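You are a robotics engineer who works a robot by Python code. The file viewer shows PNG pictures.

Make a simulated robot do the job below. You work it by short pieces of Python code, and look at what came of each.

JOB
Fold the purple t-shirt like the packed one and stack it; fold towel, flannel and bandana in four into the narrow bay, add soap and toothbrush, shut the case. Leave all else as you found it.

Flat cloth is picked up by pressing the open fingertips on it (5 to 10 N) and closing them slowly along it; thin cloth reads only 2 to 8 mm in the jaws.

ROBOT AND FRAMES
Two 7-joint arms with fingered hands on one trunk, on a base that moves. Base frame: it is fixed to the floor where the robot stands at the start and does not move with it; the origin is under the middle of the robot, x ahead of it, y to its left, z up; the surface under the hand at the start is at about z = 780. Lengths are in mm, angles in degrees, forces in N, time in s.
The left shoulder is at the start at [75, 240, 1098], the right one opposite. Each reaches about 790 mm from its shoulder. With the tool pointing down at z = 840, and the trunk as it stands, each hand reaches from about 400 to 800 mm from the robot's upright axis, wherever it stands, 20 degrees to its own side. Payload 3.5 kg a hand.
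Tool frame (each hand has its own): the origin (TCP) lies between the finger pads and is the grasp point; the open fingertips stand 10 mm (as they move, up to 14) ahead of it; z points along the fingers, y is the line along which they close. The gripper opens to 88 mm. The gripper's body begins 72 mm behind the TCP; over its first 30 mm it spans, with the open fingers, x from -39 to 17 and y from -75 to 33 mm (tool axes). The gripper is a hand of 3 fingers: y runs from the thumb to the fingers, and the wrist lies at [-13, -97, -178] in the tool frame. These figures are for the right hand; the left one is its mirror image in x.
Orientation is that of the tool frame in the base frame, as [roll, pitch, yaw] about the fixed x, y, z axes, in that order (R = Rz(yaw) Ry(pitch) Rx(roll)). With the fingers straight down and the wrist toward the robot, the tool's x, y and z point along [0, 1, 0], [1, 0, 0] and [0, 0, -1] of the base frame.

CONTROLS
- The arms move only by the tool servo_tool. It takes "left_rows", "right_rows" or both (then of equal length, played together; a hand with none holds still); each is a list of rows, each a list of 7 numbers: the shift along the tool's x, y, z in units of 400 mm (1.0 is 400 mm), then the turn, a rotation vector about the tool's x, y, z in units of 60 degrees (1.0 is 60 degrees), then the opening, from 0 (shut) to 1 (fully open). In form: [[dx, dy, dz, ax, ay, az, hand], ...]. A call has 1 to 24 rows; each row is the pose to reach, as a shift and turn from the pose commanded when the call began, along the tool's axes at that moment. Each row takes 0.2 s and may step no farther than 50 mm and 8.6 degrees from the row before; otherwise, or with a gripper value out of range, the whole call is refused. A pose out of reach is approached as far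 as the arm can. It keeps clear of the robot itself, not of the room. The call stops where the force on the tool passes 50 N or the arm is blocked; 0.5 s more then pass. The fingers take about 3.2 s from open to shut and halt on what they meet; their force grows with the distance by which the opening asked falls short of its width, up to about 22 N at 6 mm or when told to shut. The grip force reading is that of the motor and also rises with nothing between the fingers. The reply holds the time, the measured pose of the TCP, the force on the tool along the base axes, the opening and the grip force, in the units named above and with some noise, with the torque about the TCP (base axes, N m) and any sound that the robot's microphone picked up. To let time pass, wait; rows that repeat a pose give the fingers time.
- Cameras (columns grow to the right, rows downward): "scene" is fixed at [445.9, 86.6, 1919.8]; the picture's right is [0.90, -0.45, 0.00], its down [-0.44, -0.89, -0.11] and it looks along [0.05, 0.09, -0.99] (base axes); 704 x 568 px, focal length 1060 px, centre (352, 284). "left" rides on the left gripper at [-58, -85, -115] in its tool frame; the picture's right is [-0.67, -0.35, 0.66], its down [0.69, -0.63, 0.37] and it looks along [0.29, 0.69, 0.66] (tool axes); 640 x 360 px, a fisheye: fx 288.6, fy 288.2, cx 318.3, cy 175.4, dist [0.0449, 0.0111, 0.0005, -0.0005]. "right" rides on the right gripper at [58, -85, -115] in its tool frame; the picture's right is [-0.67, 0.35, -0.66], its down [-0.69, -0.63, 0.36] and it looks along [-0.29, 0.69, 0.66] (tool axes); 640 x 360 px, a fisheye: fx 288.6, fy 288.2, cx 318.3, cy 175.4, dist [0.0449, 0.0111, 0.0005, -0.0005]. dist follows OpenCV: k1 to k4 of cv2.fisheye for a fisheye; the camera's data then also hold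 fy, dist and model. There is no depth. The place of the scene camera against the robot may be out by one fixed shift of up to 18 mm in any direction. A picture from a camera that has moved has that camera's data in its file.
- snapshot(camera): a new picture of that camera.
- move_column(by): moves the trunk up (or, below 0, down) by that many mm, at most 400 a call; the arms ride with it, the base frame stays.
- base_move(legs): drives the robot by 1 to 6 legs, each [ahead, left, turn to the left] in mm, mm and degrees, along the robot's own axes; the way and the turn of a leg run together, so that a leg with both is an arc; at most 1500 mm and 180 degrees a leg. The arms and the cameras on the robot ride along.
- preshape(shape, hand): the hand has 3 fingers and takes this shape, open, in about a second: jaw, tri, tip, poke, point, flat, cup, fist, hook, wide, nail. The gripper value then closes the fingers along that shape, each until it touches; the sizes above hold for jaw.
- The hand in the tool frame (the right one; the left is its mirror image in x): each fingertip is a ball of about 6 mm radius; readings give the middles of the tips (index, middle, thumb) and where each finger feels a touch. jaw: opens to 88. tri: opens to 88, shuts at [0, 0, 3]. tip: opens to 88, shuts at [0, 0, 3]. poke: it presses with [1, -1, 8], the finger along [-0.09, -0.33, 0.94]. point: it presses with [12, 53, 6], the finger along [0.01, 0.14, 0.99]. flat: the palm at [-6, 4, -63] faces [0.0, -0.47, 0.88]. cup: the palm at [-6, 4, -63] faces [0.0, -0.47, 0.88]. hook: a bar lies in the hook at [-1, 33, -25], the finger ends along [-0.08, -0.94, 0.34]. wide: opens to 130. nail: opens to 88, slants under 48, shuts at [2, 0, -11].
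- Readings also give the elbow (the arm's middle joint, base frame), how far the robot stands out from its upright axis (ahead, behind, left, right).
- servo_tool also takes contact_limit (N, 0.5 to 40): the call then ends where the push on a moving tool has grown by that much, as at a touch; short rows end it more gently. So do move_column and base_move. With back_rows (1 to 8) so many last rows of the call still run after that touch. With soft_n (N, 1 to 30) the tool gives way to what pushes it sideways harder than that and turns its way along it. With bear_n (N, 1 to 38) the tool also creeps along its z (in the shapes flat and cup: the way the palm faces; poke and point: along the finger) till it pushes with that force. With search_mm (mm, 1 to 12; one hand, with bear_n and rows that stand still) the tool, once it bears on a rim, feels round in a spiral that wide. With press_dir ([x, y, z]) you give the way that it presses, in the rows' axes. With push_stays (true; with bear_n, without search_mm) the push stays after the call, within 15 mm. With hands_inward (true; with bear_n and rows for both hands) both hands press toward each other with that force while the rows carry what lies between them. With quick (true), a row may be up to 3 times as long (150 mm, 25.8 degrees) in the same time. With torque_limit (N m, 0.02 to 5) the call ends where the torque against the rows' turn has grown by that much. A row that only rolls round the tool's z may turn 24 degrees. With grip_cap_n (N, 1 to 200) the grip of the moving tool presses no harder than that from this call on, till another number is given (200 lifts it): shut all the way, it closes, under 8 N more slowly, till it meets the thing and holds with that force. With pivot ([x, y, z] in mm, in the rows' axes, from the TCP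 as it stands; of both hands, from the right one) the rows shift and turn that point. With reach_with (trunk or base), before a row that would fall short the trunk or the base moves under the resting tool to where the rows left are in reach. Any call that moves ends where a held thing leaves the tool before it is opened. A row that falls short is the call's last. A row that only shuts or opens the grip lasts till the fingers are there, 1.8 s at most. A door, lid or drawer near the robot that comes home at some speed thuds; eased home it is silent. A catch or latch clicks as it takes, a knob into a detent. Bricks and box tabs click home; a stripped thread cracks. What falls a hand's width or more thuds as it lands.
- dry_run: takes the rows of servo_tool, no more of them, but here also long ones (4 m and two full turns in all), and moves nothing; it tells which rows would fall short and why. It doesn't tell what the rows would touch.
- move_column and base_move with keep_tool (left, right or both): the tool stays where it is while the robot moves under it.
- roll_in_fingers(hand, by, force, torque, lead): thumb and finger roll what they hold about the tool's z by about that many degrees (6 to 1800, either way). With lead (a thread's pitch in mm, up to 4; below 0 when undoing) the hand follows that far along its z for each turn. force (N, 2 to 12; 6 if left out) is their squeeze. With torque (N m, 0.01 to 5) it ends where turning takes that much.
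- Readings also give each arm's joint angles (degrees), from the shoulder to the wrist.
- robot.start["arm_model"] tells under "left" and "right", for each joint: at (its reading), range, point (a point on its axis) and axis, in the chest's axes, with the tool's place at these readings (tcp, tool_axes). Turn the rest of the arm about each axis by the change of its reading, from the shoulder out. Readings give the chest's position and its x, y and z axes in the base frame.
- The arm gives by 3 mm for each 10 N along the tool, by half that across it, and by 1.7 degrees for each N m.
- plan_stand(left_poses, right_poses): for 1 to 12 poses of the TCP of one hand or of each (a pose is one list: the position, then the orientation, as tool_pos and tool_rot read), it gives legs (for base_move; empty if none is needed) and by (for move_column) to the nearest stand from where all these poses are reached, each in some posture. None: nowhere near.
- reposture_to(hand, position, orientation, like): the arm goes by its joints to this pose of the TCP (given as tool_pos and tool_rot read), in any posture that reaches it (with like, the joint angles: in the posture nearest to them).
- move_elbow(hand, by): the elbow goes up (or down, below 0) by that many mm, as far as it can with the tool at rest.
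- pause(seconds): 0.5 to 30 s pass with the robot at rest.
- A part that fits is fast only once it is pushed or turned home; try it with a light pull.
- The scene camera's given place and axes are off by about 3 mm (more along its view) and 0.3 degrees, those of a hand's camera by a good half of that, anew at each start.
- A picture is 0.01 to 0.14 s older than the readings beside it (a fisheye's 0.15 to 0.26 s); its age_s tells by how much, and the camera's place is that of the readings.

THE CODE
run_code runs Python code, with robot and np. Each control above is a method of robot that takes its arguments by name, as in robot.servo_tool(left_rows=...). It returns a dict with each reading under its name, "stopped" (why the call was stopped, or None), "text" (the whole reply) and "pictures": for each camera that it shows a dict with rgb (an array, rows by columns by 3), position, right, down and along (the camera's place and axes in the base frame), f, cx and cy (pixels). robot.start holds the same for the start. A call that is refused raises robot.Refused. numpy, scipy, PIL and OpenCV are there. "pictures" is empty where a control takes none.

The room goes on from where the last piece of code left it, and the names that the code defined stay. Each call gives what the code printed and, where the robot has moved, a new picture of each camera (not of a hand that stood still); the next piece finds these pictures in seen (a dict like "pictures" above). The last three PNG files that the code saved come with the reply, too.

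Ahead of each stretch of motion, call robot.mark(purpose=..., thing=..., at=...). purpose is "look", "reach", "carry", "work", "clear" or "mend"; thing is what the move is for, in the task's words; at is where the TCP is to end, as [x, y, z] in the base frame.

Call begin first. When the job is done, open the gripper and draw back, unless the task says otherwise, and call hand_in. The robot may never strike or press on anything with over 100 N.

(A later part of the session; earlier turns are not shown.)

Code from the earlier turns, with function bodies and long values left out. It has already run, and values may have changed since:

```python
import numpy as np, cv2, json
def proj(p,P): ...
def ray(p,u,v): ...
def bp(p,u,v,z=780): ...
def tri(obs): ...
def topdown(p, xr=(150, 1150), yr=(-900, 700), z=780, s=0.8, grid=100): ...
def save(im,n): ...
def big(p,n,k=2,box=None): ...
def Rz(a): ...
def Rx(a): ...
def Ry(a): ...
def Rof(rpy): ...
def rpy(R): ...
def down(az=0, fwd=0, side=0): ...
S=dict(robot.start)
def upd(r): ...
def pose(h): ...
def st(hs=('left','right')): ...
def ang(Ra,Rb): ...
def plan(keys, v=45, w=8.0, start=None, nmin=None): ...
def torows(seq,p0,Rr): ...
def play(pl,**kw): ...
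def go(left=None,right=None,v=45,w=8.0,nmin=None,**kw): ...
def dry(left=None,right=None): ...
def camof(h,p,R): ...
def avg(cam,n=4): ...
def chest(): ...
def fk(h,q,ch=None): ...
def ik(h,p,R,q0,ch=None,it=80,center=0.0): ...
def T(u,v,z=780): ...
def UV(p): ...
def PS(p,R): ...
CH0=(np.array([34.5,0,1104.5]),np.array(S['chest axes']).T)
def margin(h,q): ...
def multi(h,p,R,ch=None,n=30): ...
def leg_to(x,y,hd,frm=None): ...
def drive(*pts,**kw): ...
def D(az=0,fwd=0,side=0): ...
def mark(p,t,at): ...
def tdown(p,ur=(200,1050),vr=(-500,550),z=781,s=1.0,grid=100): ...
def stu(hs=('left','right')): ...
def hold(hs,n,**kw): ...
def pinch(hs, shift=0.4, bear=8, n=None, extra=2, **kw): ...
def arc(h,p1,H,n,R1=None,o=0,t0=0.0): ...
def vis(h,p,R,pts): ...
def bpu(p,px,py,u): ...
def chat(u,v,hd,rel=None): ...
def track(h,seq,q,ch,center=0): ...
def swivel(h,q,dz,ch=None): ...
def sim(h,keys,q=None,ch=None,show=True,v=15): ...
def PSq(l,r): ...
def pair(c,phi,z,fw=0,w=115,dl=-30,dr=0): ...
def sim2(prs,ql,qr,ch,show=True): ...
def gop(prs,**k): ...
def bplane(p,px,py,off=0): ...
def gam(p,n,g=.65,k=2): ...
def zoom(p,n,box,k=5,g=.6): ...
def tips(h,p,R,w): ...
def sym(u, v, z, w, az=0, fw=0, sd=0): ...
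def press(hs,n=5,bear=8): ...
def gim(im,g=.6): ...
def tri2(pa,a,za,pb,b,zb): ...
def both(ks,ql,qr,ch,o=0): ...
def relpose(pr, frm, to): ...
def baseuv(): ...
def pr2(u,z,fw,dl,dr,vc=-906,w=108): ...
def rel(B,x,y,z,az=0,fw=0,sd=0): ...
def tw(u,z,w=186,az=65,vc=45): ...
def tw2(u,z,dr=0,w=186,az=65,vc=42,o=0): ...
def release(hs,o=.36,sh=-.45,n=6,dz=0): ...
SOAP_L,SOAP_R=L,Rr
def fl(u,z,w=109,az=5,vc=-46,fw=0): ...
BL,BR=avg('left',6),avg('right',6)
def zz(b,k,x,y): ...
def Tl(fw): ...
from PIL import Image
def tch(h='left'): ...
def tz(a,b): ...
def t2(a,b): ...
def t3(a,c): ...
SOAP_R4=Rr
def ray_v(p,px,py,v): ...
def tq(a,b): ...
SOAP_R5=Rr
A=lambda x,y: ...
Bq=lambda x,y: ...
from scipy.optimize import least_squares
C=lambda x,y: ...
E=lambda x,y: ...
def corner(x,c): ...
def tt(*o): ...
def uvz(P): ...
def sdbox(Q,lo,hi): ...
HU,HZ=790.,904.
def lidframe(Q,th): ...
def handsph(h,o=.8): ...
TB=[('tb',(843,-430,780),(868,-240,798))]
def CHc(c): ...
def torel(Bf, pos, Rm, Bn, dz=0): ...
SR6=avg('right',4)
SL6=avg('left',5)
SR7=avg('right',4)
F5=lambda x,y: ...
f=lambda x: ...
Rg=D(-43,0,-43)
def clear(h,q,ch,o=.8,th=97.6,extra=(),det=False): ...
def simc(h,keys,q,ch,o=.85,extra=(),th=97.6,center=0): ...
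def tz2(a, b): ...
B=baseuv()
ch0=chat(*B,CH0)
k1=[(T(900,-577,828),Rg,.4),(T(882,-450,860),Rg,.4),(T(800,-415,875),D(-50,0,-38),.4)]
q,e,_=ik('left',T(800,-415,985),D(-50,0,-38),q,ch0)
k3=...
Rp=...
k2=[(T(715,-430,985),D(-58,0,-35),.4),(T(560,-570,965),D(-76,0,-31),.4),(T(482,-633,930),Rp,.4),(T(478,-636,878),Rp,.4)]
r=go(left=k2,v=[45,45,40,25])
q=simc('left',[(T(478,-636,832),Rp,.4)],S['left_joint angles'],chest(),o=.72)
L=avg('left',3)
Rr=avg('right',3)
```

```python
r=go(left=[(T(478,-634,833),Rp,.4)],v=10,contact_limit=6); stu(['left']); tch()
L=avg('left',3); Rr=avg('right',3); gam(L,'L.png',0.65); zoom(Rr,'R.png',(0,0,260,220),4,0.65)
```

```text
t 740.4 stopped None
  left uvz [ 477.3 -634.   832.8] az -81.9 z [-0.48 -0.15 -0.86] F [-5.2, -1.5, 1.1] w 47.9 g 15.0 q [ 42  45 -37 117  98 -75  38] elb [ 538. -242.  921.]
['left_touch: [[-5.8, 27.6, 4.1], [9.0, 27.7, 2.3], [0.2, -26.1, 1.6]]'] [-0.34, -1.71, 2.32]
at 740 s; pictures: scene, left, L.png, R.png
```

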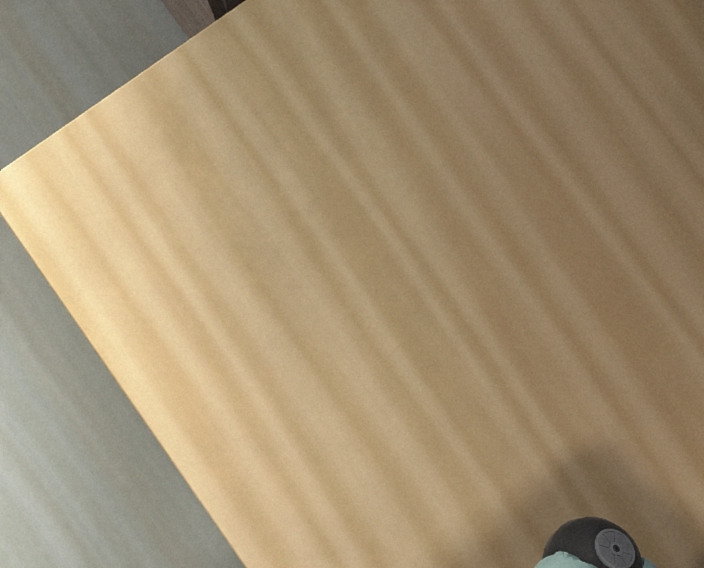

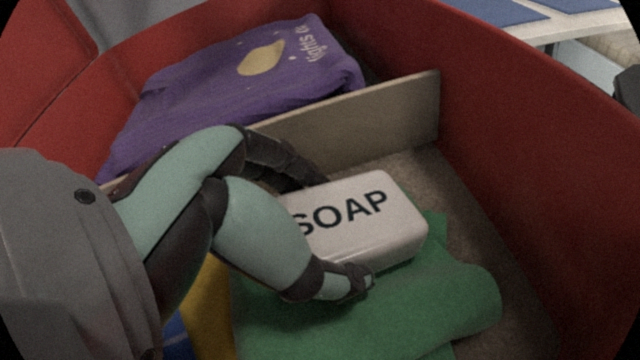

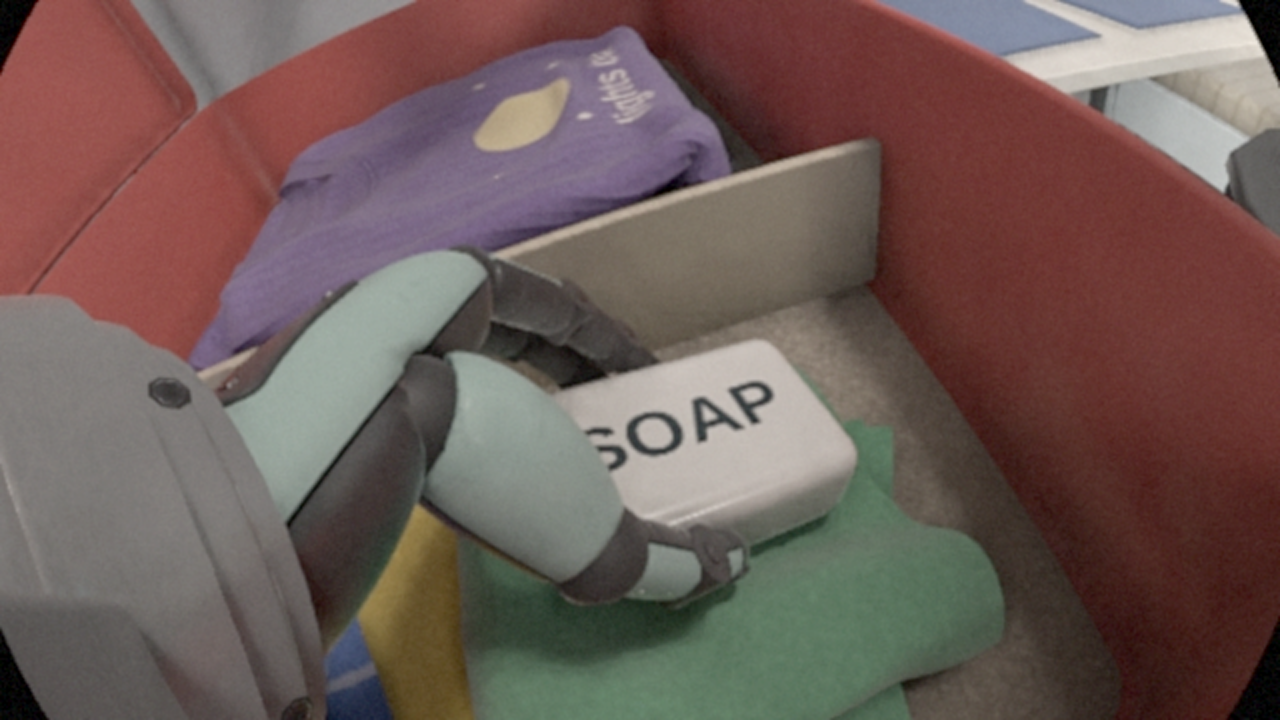

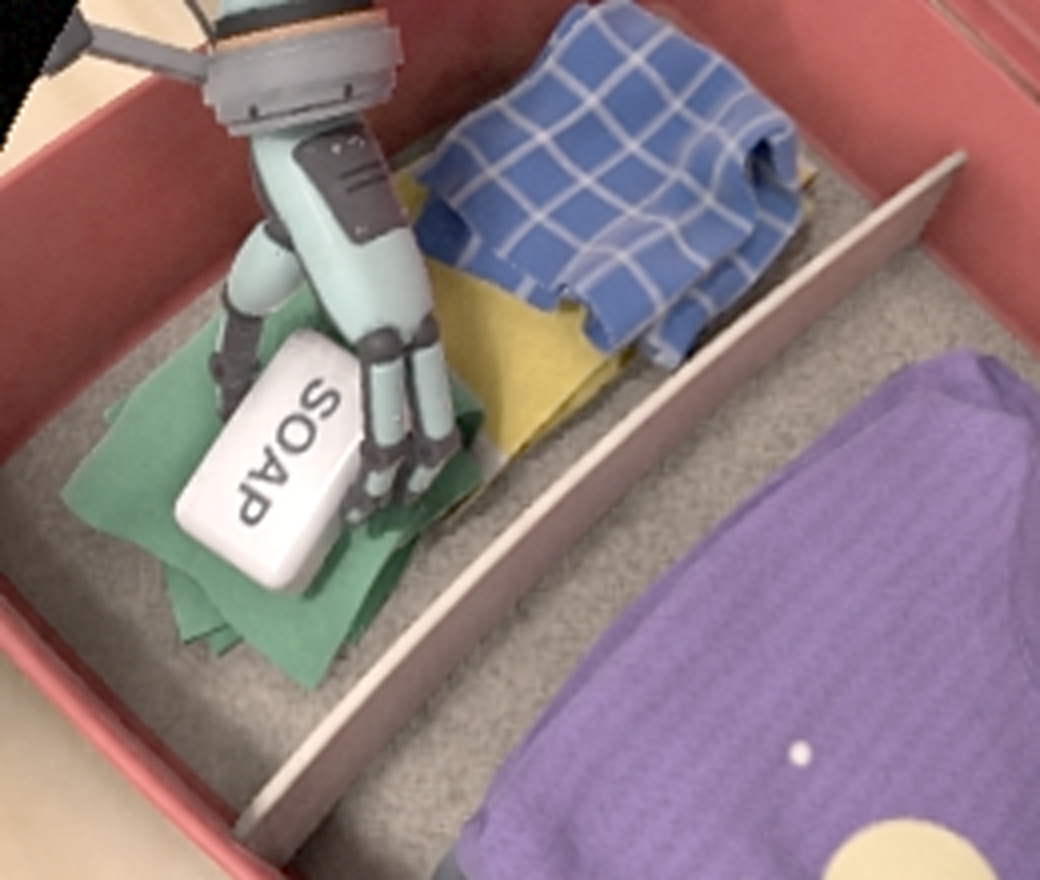

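```python
mark('clear','soap',T(490,-630,945))
p,Rl=pose('left')
r=go(left=[(p,Rl,.72)],nmin=[3]); stu(['left'])
k3=[(p+[0,0,45],Rl,.72),(T(495,-625,950),D(-76,0,-25),.68)]
r=go(left=k3,v=[22,40]); 
Rr=avg('right',3); zoom(Rr,'R.png',(0,0,260,220),4,0.65)
mark('reach','toothbrush',T(857,-337,792))
k4=[(T(690,-420,970),D(-35,0,-10),.6),(T(845,-337,880),D(-4),.58)]
q=simc('left',k4,S['left_joint angles'],chest(),o=.6)
r=go(left=k4); stu(['left'])
L=avg('left',4); gam(L,'L.png',0.65)
```

```text
t 741.9 stopped None
  left uvz [ 477.6 -633.9  833.1] az -81.9 z [-0.48 -0.15 -0.86] F [-5.0, -1.5, 1.4] w 65.6 g 0.1 q [ 43  45 -37 117  98 -75  38] elb [ 538. -242.  921.]
  [ 690. -420.  970.] [ 21.  92.  -1. 120. 102. -71.  58.] err 0 elb [ 498.  -79. 1110.] {'lid': (87, 6), 'case': (47, 1), 'wall': (269, 7), 'table': (99, 0)}
  [ 845. -337.  880.] [ 37.  77. -21.  91.  75. -80.  71.] err 0 elb [ 536. -126. 1043.] {'lid': (82, 6), 'case': (90, 0), 'wall': (115, 7), 'table': (99, 0)}
t 747.1 stopped None
  left uvz [ 845.2 -337.6  878.6] az -3.9 z [-0.   -0.01 -1.  ] F [-1.8, -0.6, 3.9] w 51.7 g 0.1 q [ 37  78 -21  92  76 -80  72] elb [ 535. -122. 1046.]
at 747 s; pictures: scene, left, R.png, L.png
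```

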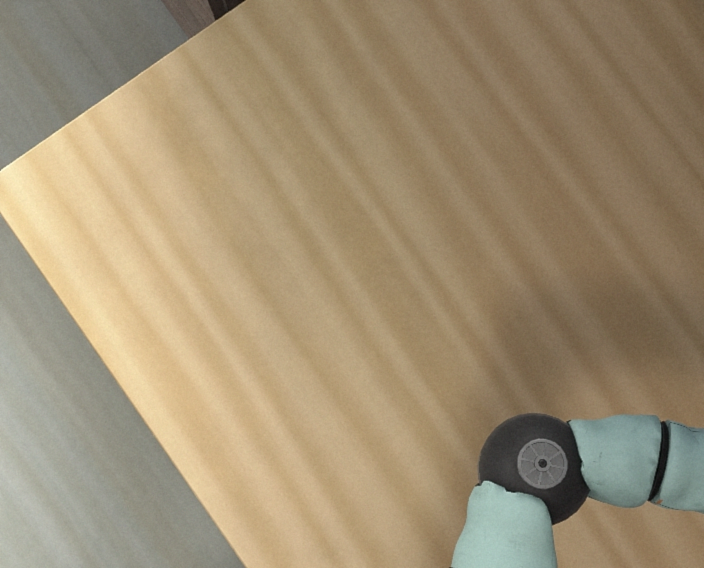

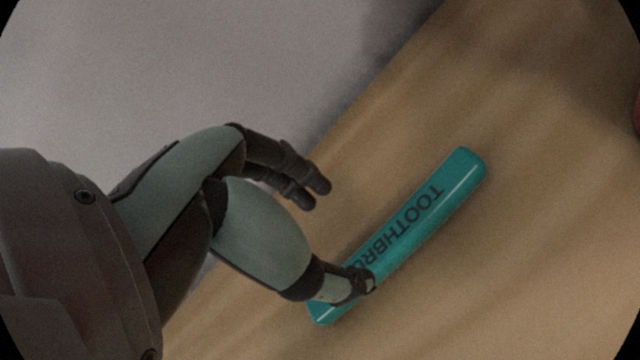

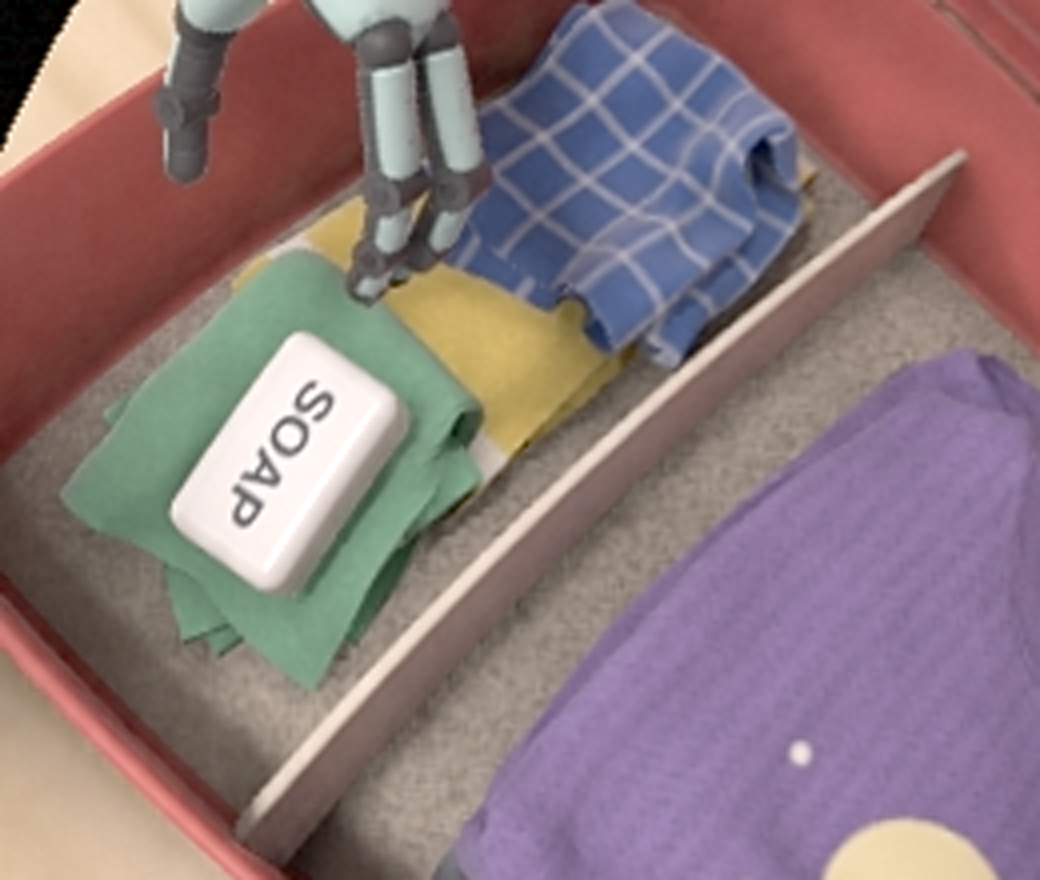

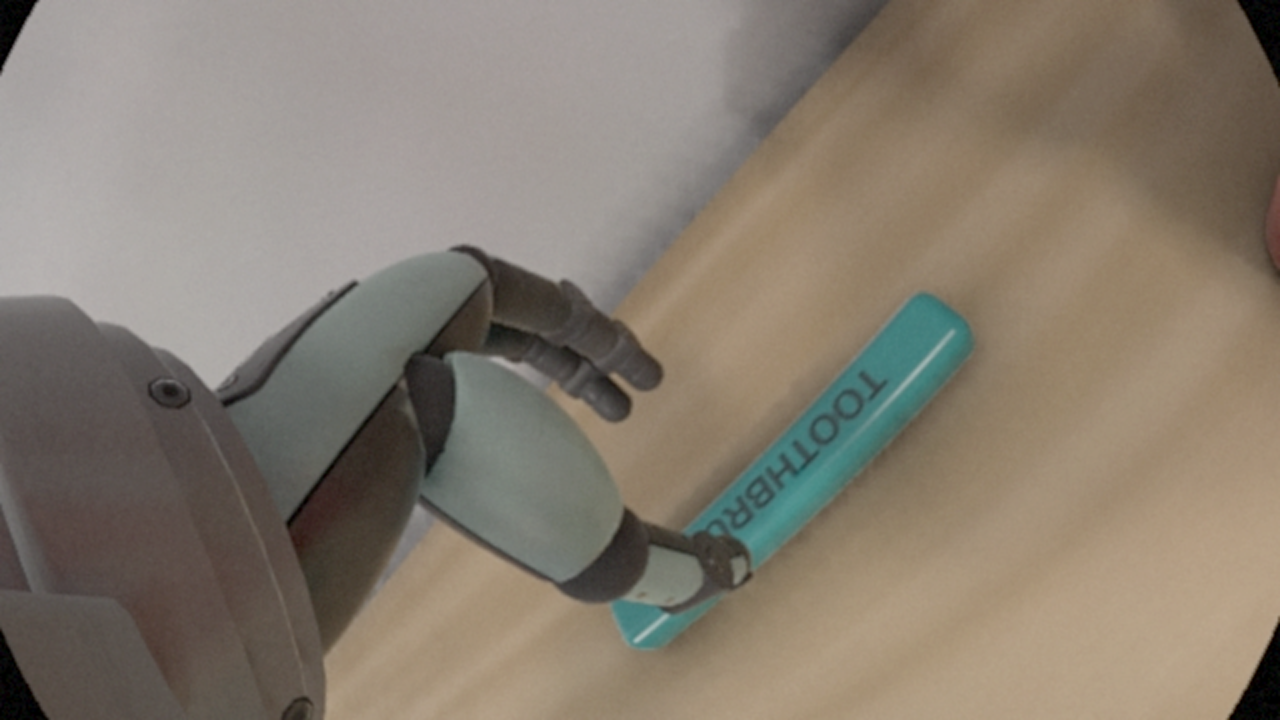

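```python
TBL=L
# long axis points left (+v); sw=+1 far side
ob=[(TBL,(461,144.5),(-1,1,1)),(TBL,(489,173),(-1,-1,0)),(TBL,(324,328),(1,-1,0)),(TBL,(304,302),(1,1,1)),
    (SOAP_R,(190+205/9,85+88/9),(1,1,1)),(SOAP_R,(190+812/9,85+770/9),(-1,1,1)),(SOAP_R,(190+705/9,85+868/9),(-1,-1,0)),
    (SOAP_R5,(150+620/10,200/10),(-1,1,1)),(SOAP_R5,(150+452/10,335/10),(-1,-1,0))]
f=lambda x:np.concatenate([proj(p,corner(x,c))-np.array(px) for p,px,c in ob])
s=least_squares(f,[857,-337,90,190,26,18]); TX=s.x; print(s.x.round(1),np.abs(s.fun).max().round(2))
im=np.array(Image.fromarray(L['rgb']).resize((1280,720)))
for c in [(a,b,t) for a in(1,-1) for b in (1,-1) for t in (0,1)]:
    x,y=proj(L,corner(TX,c))*2+.5; cv2.circle(im,(int(x),int(y)),2,(255,0,0),-1)
Image.fromarray((255*(im[260:680,580:1000]/255.)**.6).astype(np.uint8)).resize((840,840)).save('L.png')
```

```text
[ 859.  -332.7   90.5  191.2   27.    14.4] 1.13
at 747 s; pictures: L.png
```

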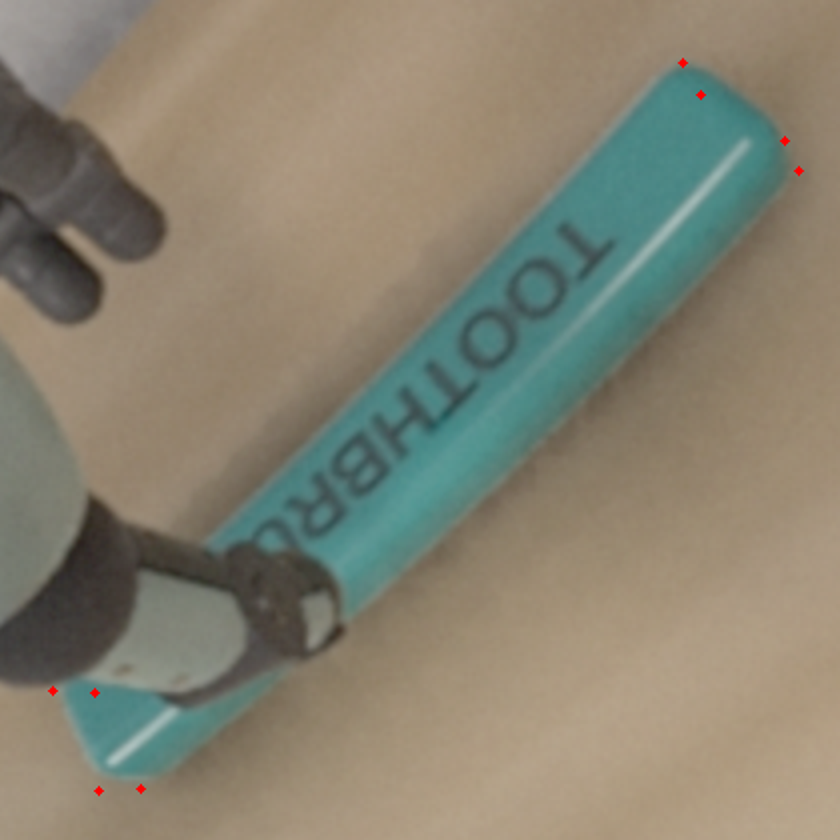

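```python
Rt=D(0.5)
r=go(left=[(T(859,-334,820),Rt,.54),(T(859,-334,792.5),Rt,.52)],v=[32,14]); stu(['left'])
r=go(left=[(T(859,-334,792.5),Rt,.15)],nmin=[6],grip_cap_n=14); stu(['left']); tch()
Rq_=D(-89)
k5=[(T(857,-334,850),Rt,.15),(T(720,-400,965),D(-45),.15),(T(655,-610,965),Rq_,.15),(T(655,-622,880),Rq_,.15),(T(655,-622,828),Rq_,.15)]
q=simc('left',k5,S['left_joint angles'],chest(),o=.5)
```

```text
t 748.9 stopped None
  left uvz [ 858.9 -333.3  793. ] az 0.5 z [ 0.  0. -1.] F [-2.5, -2.9, 1.7] w 45.9 g 0.1 q [ 36  69 -26  84  63 -72  73] elb [ 535. -142. 1000.]
t 751.3 stopped None
  left uvz [ 858.8 -333.3  792.9] az 0.6 z [ 0.  0. -1.] F [-2.4, -2.9, 1.7] w 27.2 g 13.9 q [ 36  69 -26  84  63 -72  73] elb [ 535. -142. 1000.]
['left_touch: [[-5.4, 15.5, 2.6], [8.9, 15.8, 2.6], [0.1, -13.7, 1.6]]'] [-5.17, -1.44, 1.15]
  [ 857. -334.  850.] [ 38.  73. -24.  87.  70. -79.  74.] err 0 elb [ 540. -137. 1026.] {'lid': (101, 17), 'case': (101, 17), 'wall': (105, 6), 'table': (53, 10)}
  [ 720. -400.  965.] [ 26.  93.  -7. 114. 103. -71.  40.] err 0 elb [ 504.  -83. 1114.] {'lid': (80, 6), 'case': (101, 0), 'wall': (115, 7), 'table': (99, 0)}
  [ 655. -610.  965.] [ 65.  57. -32. 102. 111. -91.  19.] err 0 elb [ 595. -256. 1036.] {'lid': (57, 7), 'case': (52, 1), 'wall': (253, 7), 'table': (99, 0)}
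  [ 655. -622.  880.] [ 57.  51. -33. 100.  99. -84.  12.] err 0 elb [ 578. -261.  984.] {'lid': (89, 27), 'case': (42, 10), 'wall': (303, 26), 'table': (99, 0)}
  [ 655. -622.  828.] [ 51.  47. -33.  97.  93. -79.   7.] err 0 elb [ 564. -261.  956.] {'lid': (82, 27), 'case': (19, 27), 'wall': (303, 26), 'table': (71, 10)}
at 751 s; pictures: scene, left
```

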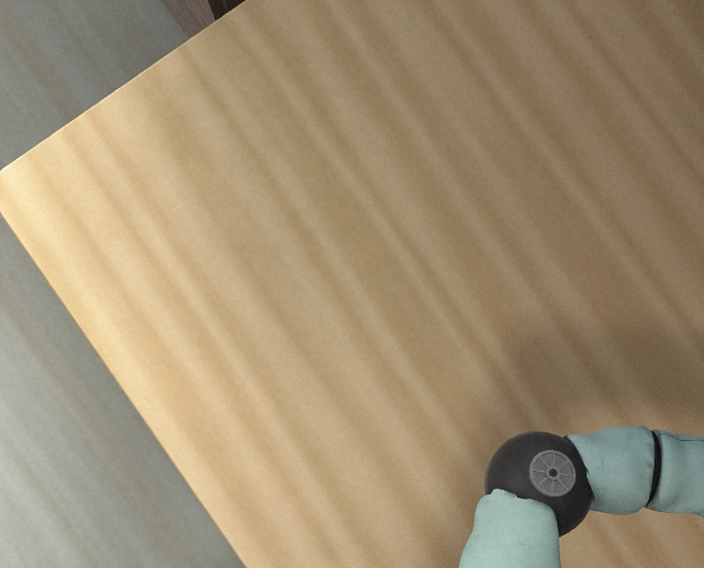

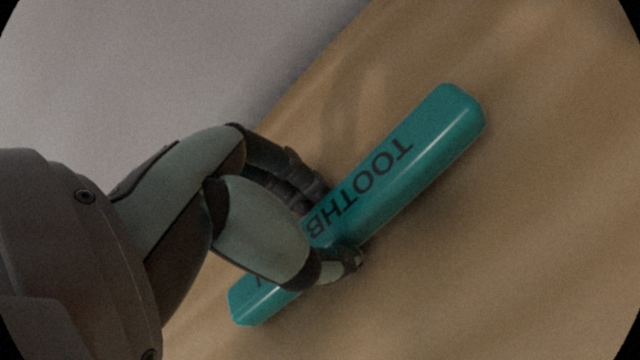

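```python
mark('carry','toothbrush',T(655,-618,830))
k5=[(T(857,-334,835),Rt,.15),(T(715,-400,962),D(-47),.15),(T(655,-590,960),Rq_,.15),(T(655,-618,900),Rq_,.15),(T(655,-618,862),Rq_,.15)]
r=go(left=k5,v=[25,45,42,35,22]); stu(['left']); tch()
L=avg('left',3); Rr=avg('right',3); gam(L,'L.png',0.65); zoom(Rr,'R.png',(0,0,260,220),4,0.65)
print(clear('left',S['left_joint angles'],chest(),.5))
```

```text
t 756.0 stopped None
  left uvz [ 654.6 -617.9  861.4] az -89.2 z [-0.  0. -1.] F [-2.9, -3.3, 0.8] w 27.2 g 14.0 q [ 55  51 -34 100  98 -82  11] elb [ 574. -253.  979.]
['left_touch: [[-4.6, 16.1, 3.4], [9.1, 16.0, 2.9], [0.6, -13.9, 2.0]]'] [-5.17, -1.44, 1.15]
{'lid': (90, 27), 'case': (36, 10), 'wall': (306, 26), 'table': (99, 0)}
at 756 s; pictures: scene, left, L.png, R.png
```

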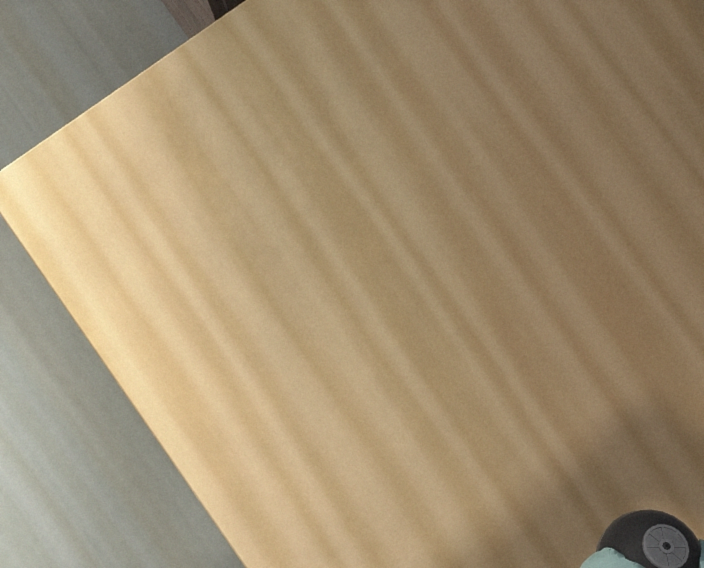

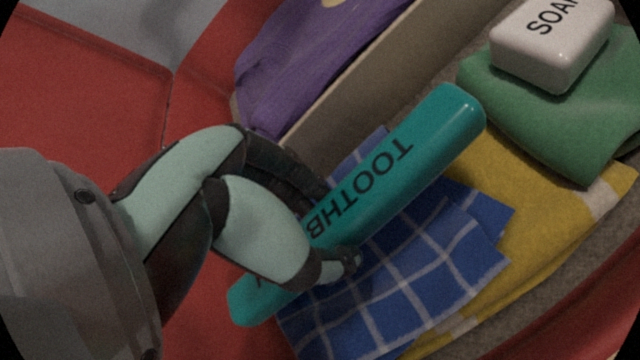

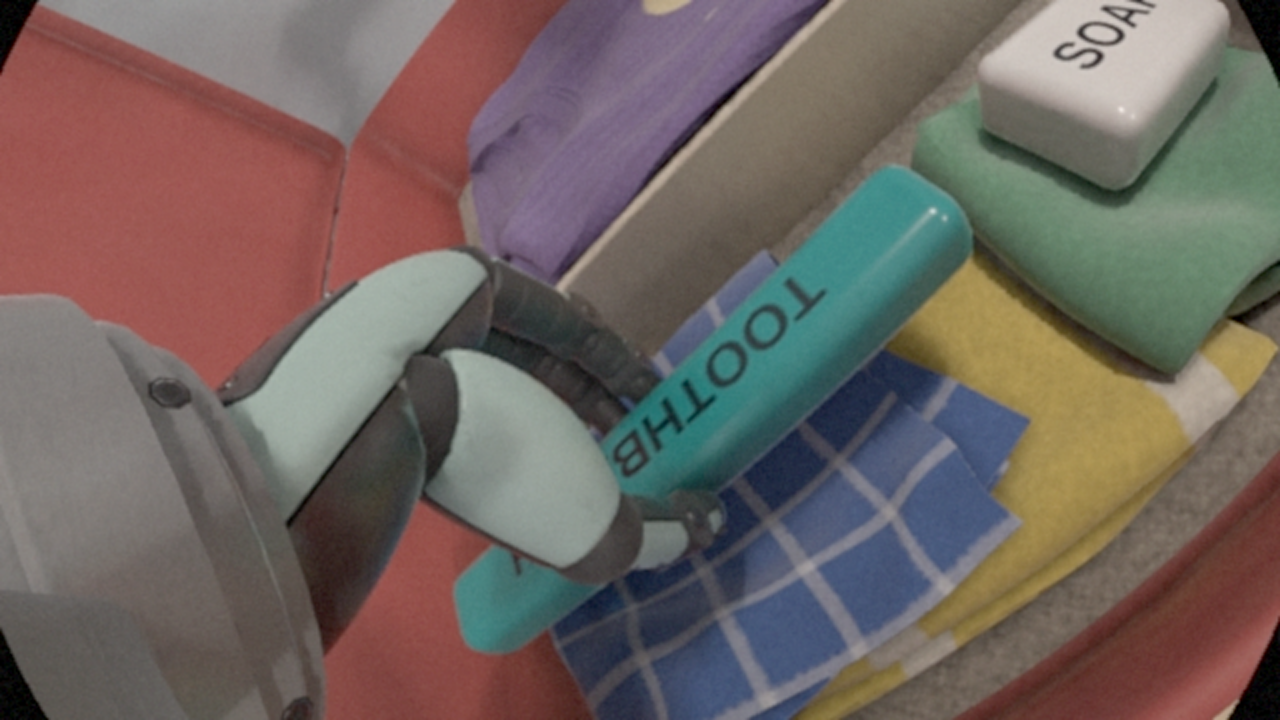

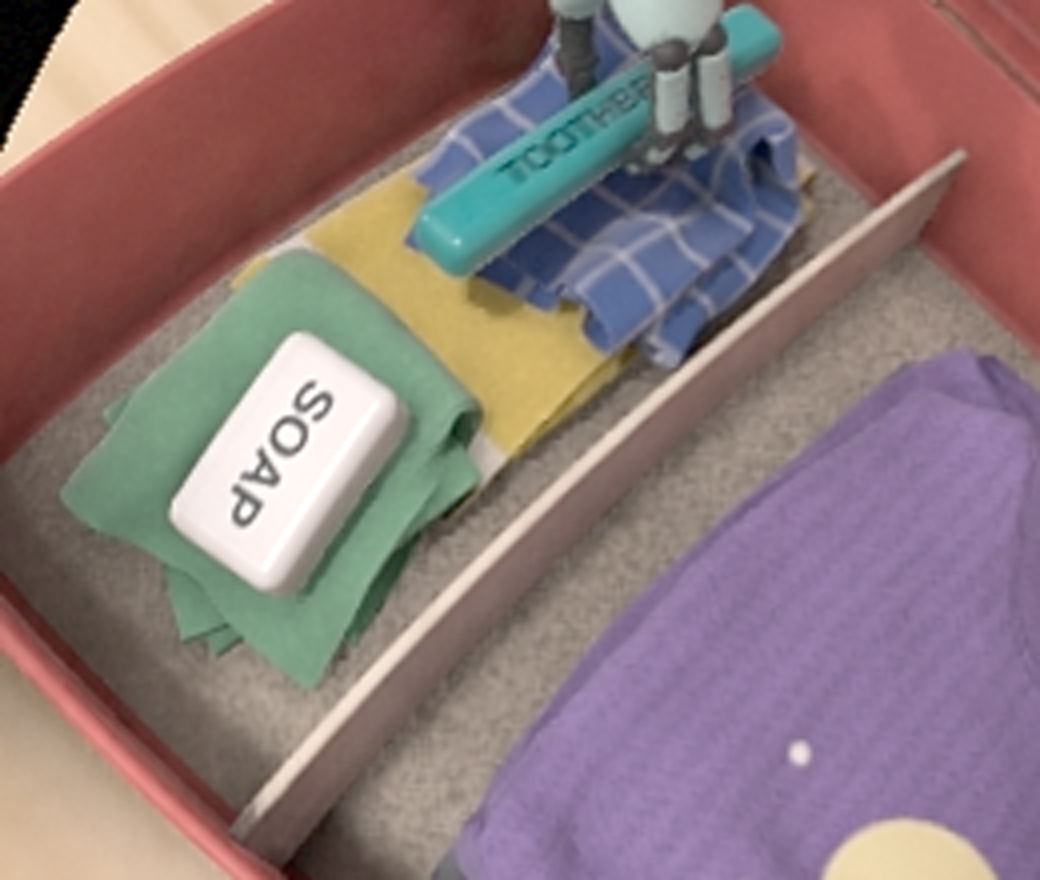

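```python
r=go(left=[(T(657,-618,830),Rq_,.15)],v=10,contact_limit=6); stu(['left']); tch()
L=avg('left',3); Rr=avg('right',3); gam(L,'L.png',0.65); zoom(Rr,'R.png',(0,0,260,220),4,0.65)
```

```text
t 757.6 stopped None
  left uvz [ 656.8 -617.7  830.3] az -89.1 z [ 0.  0. -1.] F [-1.7, -0.5, 1.8] w 27.2 g 13.7 q [ 52  49 -34  98  94 -78   7] elb [ 566. -253.  963.]
['left_touch: [[-4.5, 15.8, 3.1], [9.2, 16.7, 3.1], [-0.3, -14.1, 1.2]]'] [-5.17, -1.44, 1.15]
at 758 s; pictures: scene, left, L.png, R.png
```

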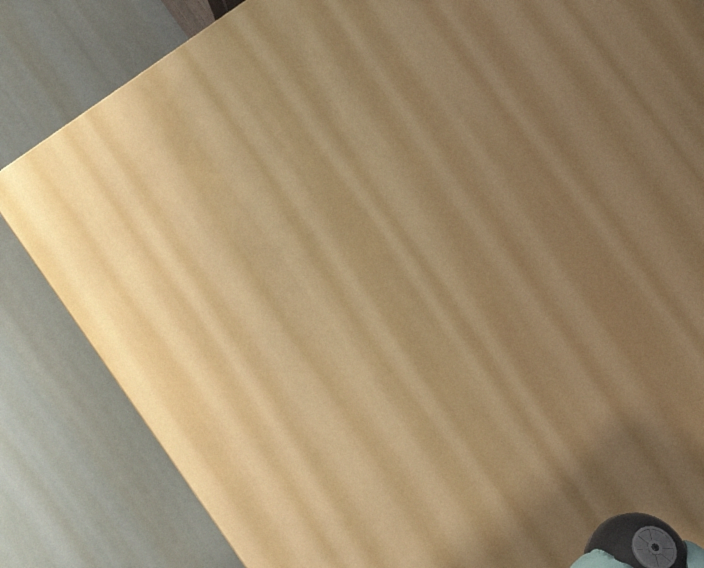

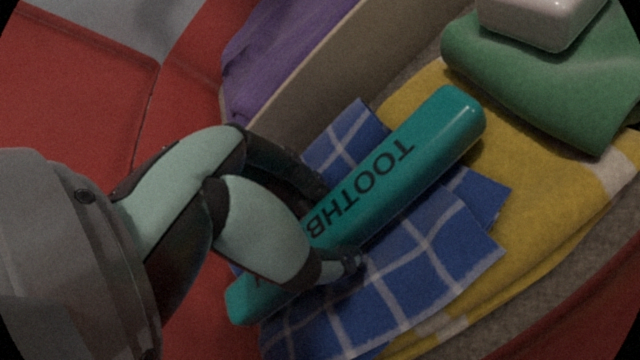

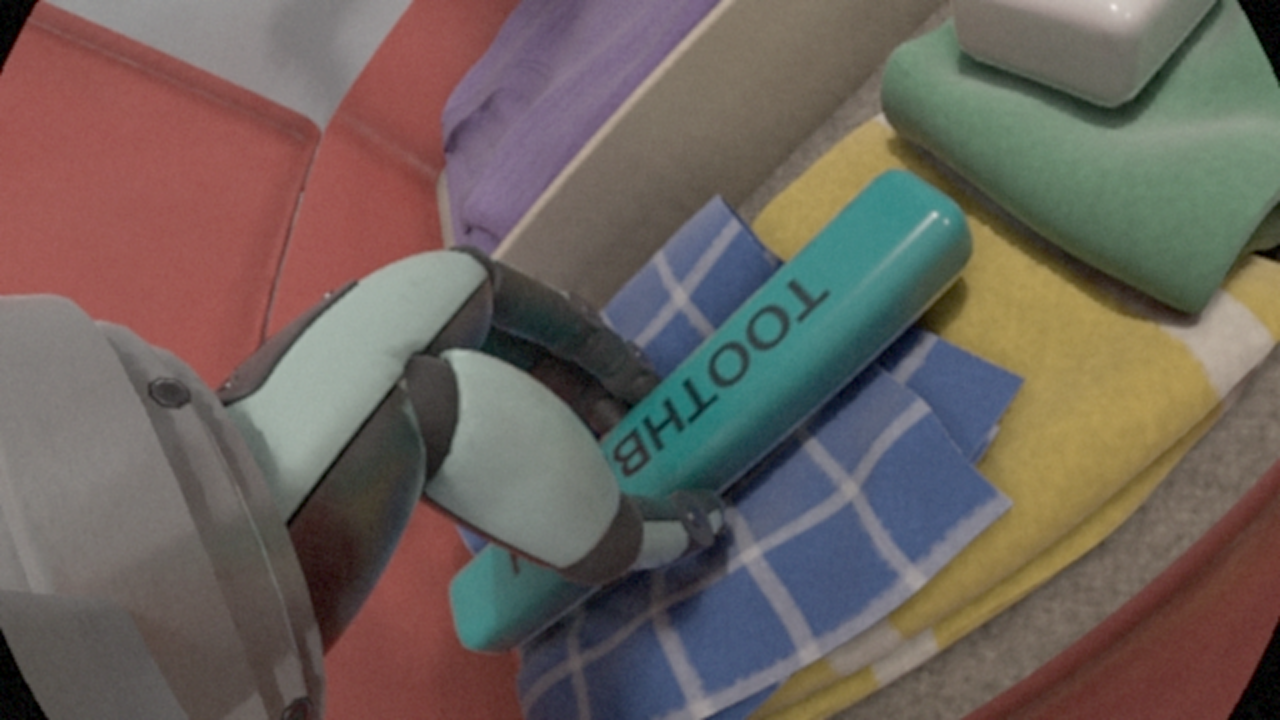

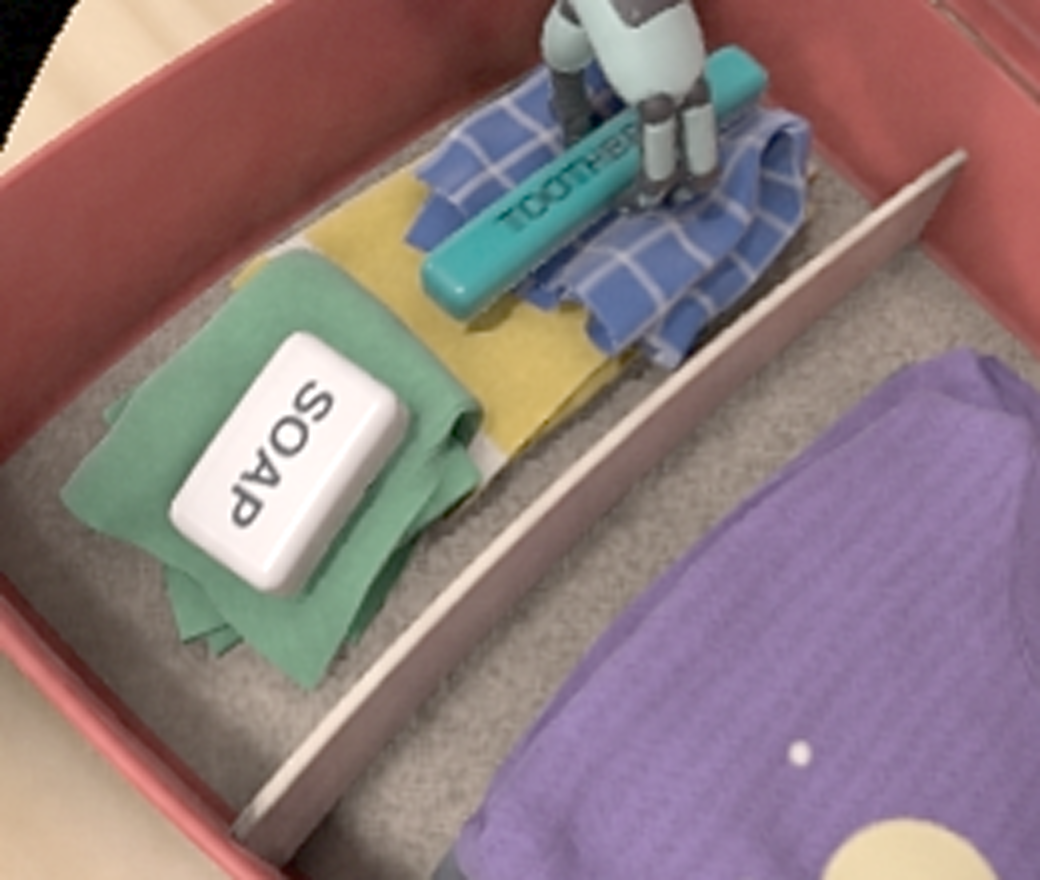

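```python
qr0=np.array(S['right_joint angles'])
def lidpt(th,r,n=0): a=np.radians(th); return HU-r*np.cos(a)+n*np.sin(a), HZ+r*np.sin(a)+n*np.cos(a)
def test(bu0,bv,back,f0,f1,vv=-795):
    ch=chat(bu0,bv,0,CH0); q=qr0.copy(); p0,R0_,_,_=fk('right',q,ch)
    pl=plan({'right':[(T(845,vv,1328),D(0,f0),.6)]},v=15,w=4,start={'right':(p0,R0_,1)}); t=track('right',pl['right'],q,ch); q=t[-1][0]; e0=max(a[1] for a in t); qs=q.copy()
    ch=chat(bu0-back,bv,0,CH0); th0=np.degrees(np.arccos((HU-845+back)/435)); out=[]
    for th in np.linspace(th0,0,25):
        u,z=lidpt(th,438,20); fw=f1+(f0-f1)*th/th0
        q,e,pp=ik('right',T(u,vv,z),D(0,fw),q,ch); out.append((e,margin('right',q),UV(pp[3])))
    print((bu0,bv,back,f0,f1),'start',qs.round(),round(e0),'| end',q.round(),'err',round(max(o[0] for o in out)),'marg',round(min(o[1] for o in out)),'elb',out[-1][2].round())
for bv in (-470,-540,-600):
    for back in (160,220,280):
        test(105,bv,back,50,35)
```

```text
(105, -470, 160, 50, 35) start [105.  66. -50.  66.  66. -52.  46.] 0 | end [-36. 128.  -1. 141. -16. -76. 169.] err 55 marg 3 elb [ 116. -960. 1232.]
(105, -470, 220, 50, 35) start [105.  66. -50.  66.  66. -52.  46.] 0 | end [-33. 138.   5. 139.  -1. -73. 169.] err 5 marg 3 elb [  87. -924. 1263.]
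(105, -470, 280, 50, 35) start [105.  66. -50.  66.  66. -52.  46.] 0 | end [ 46.  95. -57. 132.  10. -58. 119.] err 0 marg 10 elb [  -10. -1001.  1126.]
(105, -540, 160, 50, 35) start [108.  61. -53.  70.  60. -58.  58.] 0 | end [-63. 133.  35. 141.  -0. -83. 161.] err 62 marg 3 elb [  160. -1018.  1203.]
(105, -540, 220, 50, 35) start [108.  61. -53.  70.  60. -58.  58.] 0 | end [ 10.  29.   0. 141.  30. -78.  48.] err 33 marg 3 elb [ -13. -924.  832.]
(105, -540, 280, 50, 35) start [108.  61. -53.  70.  60. -58.  58.] 0 | end [ 56.  83. -62. 136.  20. -77. 118.] err 0 marg 6 elb [   40. -1053.  1088.]
(105, -600, 160, 50, 35) start [111.  55. -56.  70.  56. -63.  67.] 0 | end [ -8. -20. -14. 141.  -8. -52.   7.] err 85 marg 3 elb [ -47. -732.  823.]
(105, -600, 220, 50, 35) start [111.  55. -56.  70.  56. -63.  67.] 0 | end [ 12. -16.   0. 141.  13. -80.  12.] err 34 marg 3 elb [ -16. -757.  808.]
(105, -600, 280, 50, 35) start [111.  55. -56.  70.  56. -63.  67.] 0 | end [ 65.  72. -69. 136.  27. -93. 123.] err 0 marg 6 elb [   93. -1080.  1066.]
at 758 s; pictures: none, as the robot has not moved
```

```python
for n,px in [('foot end',(1035,260)),('junction',(975,45)),('bar',(1130,0)),('other',(950,85))]: print(n,[UV(bp(BL,px[0]/2,px[1]/2,z)).round() for z in (0,30)])
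ql0=np.array(S['left_joint angles'])
def testL(bu0,bv,hd,back,f0,f1,az,vv=-780,bdv=0):
    ch=chat(bu0,bv,hd,CH0); q=ql0.copy(); p0,R0_,_,_=fk('left',q,ch)
    pl=plan({'left':[(p0+[0,0,150],R0_,.6),(T(845,vv,1328),D(az,f0),.6)]},v=15,w=4,start={'left':(p0,R0_,1)}); t=track('left',pl['left'],q,ch); q=t[-1][0]; e0=t[-1][1]; qs=q.copy()
    ch=chat(bu0-back,bv+bdv,hd,CH0); th0=np.degrees(np.arccos((HU-845+back)/435)); out=[]
    for th in np.linspace(th0,0,25):
        u,z=lidpt(th,438,20); fw=f1+(f0-f1)*th/th0
        q,e,pp=ik('left',T(u,vv,z),D(az,fw),q,ch); out.append((e,margin('left',q),UV(pp[3])))
    print((bu0,bv,hd,back,f0,f1,az),'start',qs.round(),round(e0),'| end',q.round(),'err',round(max(o[0] for o in out)),'marg',round(min(o[1] for o in out)),'elb',out[-1][2].round())
for bv,hd in ((-520,-31),(-560,-31),(-600,-31),(-520,-40),(-480,-45)):
    for az in (-20,-35):
        testL(105 if hd>-35 else 95,bv,hd,200,55,42,az)
```

```text
foot end [array([ 197., -943.,    0.]), array([ 199., -926.,   30.])]
junction [array([  104., -1633.,     0.]), array([  109., -1597.,    30.])]
bar [array([ -326., -1560.,     0.]), array([ -311., -1527.,    30.])]
other [array([  218., -1526.,     0.]), array([  219., -1493.,    30.])]
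(105, -520, -31, 200, 55, 42, -20) start [105.  35. -36.  60.  28. -74.  69.] 0 | end [  54.   15.  -58.  115.   13. -131.  116.] err 0 marg 25 elb [ 296. -461.  892.]
(105, -520, -31, 200, 55, 42, -35) start [100.  38. -27.  63.  38. -60.  49.] 0 | end [  53.   25.  -57.  122.   10. -110.  103.] err 0 marg 18 elb [ 322. -414.  902.]
(105, -560, -31, 200, 55, 42, -20) start [101.  41. -33.  70.  32. -78.  68.] 0 | end [  52.   21.  -59.  123.   16. -136.  119.] err 0 marg 17 elb [ 306. -467.  890.]
(105, -560, -31, 200, 55, 42, -35) start [ 96.  44. -25.  71.  43. -64.  49.] 0 | end [  51.   32.  -58.  130.   12. -112.  107.] err 0 marg 10 elb [ 333. -418.  908.]
(105, -600, -31, 200, 55, 42, -20) start [ 97.  47. -30.  77.  36. -81.  67.] 0 | end [  50.   28.  -60.  132.   21. -141.  124.] err 0 marg 8 elb [ 319. -473.  894.]
(105, -600, -31, 200, 55, 42, -35) start [ 92.  49. -21.  77.  47. -67.  48.] 0 | end [ 26.  19. -39. 137.  -4. -92.  70.] err 0 marg 3 elb [ 216. -429.  821.]
(95, -520, -40, 200, 55, 42, -20) start [ 98.  48. -31.  71.  31. -81.  68.] 0 | end [  49.   24.  -53.  122.   17. -138.  120.] err 0 marg 18 elb [ 311. -472.  887.]
(95, -520, -40, 200, 55, 42, -35) start [ 93.  51. -22.  73.  42. -67.  50.] 0 | end [  48.   36.  -54.  130.   14. -116.  109.] err 0 marg 10 elb [ 345. -424.  909.]
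(95, -480, -45, 200, 55, 42, -20) start [ 98.  50. -32.  69.  29. -81.  69.] 0 | end [  49.   23.  -50.  118.   15. -138.  119.] err 0 marg 19 elb [ 311. -472.  886.]
(95, -480, -45, 200, 55, 42, -35) start [ 92.  53. -23.  71.  39. -68.  52.] 0 | end [  48.   35.  -51.  126.   14. -118.  110.] err 0 marg 14 elb [ 348. -427.  907.]
at 758 s; pictures: none, as the robot has not moved
```

```python
mark('clear','toothbrush',T(655,-620,950))
p,Rl=pose('left')
r=go(left=[(p,Rl,.46)],nmin=[3])
r=go(left=[(p+[0,0,40],Rl,.46),(T(650,-622,950),D(-80,3),.5)],v=[22,42]); stu(['left'])
Rr=avg('right',4); FIN_R=Rr; FIN_L=avg('left',3); gam(Rr,'R.png',0.65)
Rh=D(-25,55)
k6=[(T(660,-680,1170),D(-50,30),.6),(T(765,-755,1378),Rh,.65)]
q=simc('left',k6,S['left_joint angles'],chest(),o=.65)
r=dry(left=k6)
```

```text
t 760.5 stopped None
  left uvz [ 650.3 -621.4  950.2] az -79.7 z [ 0.02 -0.05 -1.  ] F [-1.6, -1.6, 2.4] w 43.2 g 0.1 q [ 62  57 -32 108  99 -85  30] elb [ 589. -248. 1024.]
  [ 660. -680. 1170.] [ 85.  54. -31. 112.  77. -95.  75.] err 0 elb [ 608. -307. 1113.] {'lid': (123, 27), 'case': (83, 2), 'wall': (326, 4), 'table': (99, 0)}
  [ 765. -755. 1378.] [114.  35. -41.  66.  40. -83.  73.] err 0 elb [ 564. -436. 1221.] {'lid': (75, 1), 'case': (234, 28), 'wall': (225, 1), 'table': (99, 0)}
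every row is in reach
left fingertips at the last pose, as now bent (base frame): [[891.0, -635.0, 1398.0], [895.0, -621.0, 1398.0], [860.0, -621.0, 1352.0]]
at 760 s; pictures: scene, left, R.png
```

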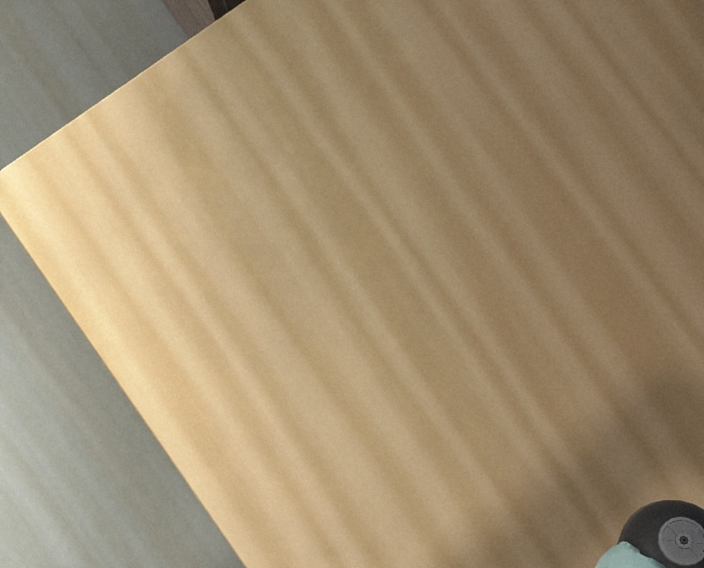

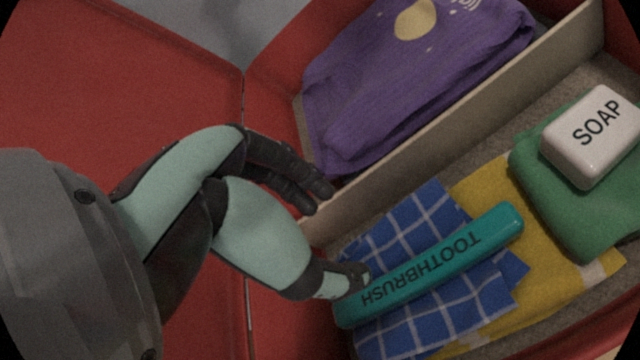

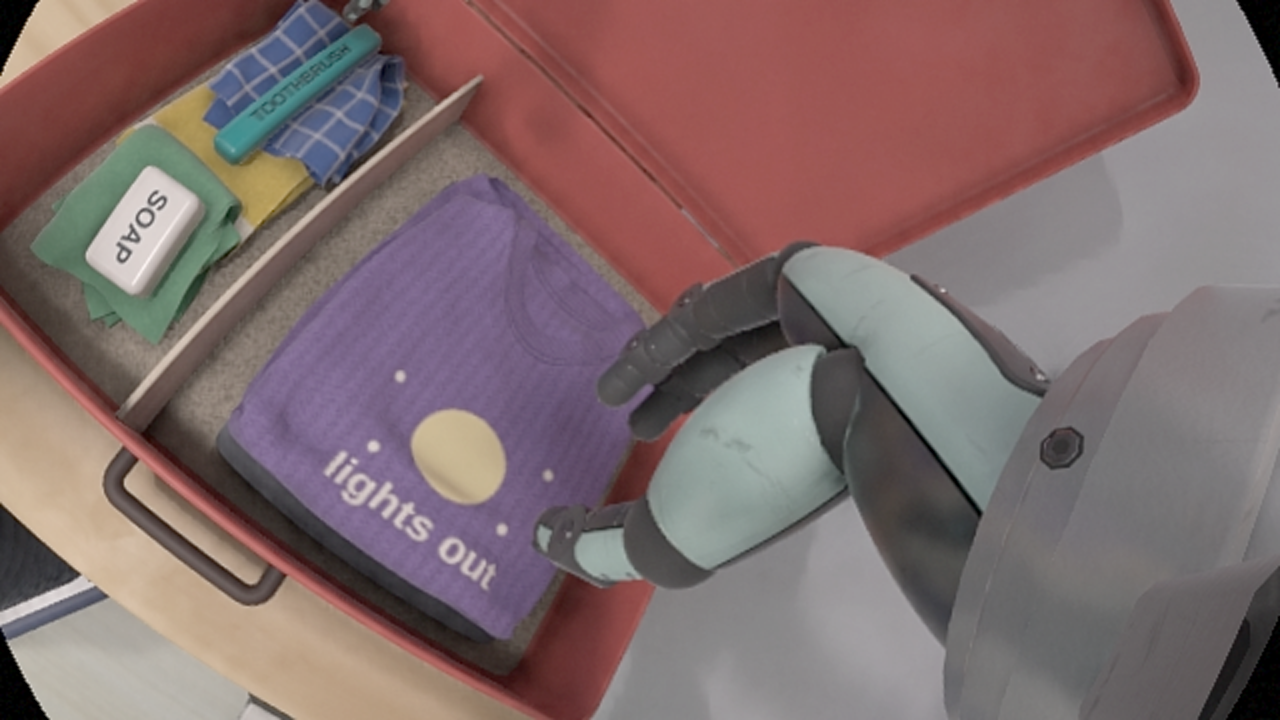

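```python
def td(x,z,ur=(380,580),vr=(-730,-520),s=3.6): return (255*(tdown(x,ur,vr,z,s,50)/255.)**.65).astype(np.uint8)
Image.fromarray(np.hstack([td(SOAP_R4,812),td(FIN_R,812)])).save('a.png')
Image.fromarray(np.hstack([td(FIN_L,815,(380,780),s=2.6),td(FIN_R,815,(380,780),s=2.6)])).save('b.png')
zoom(SL6,'c.png',(440,0,640,120),5,0.6)
```

```text
at 760 s; pictures: a.png, b.png, c.png
```

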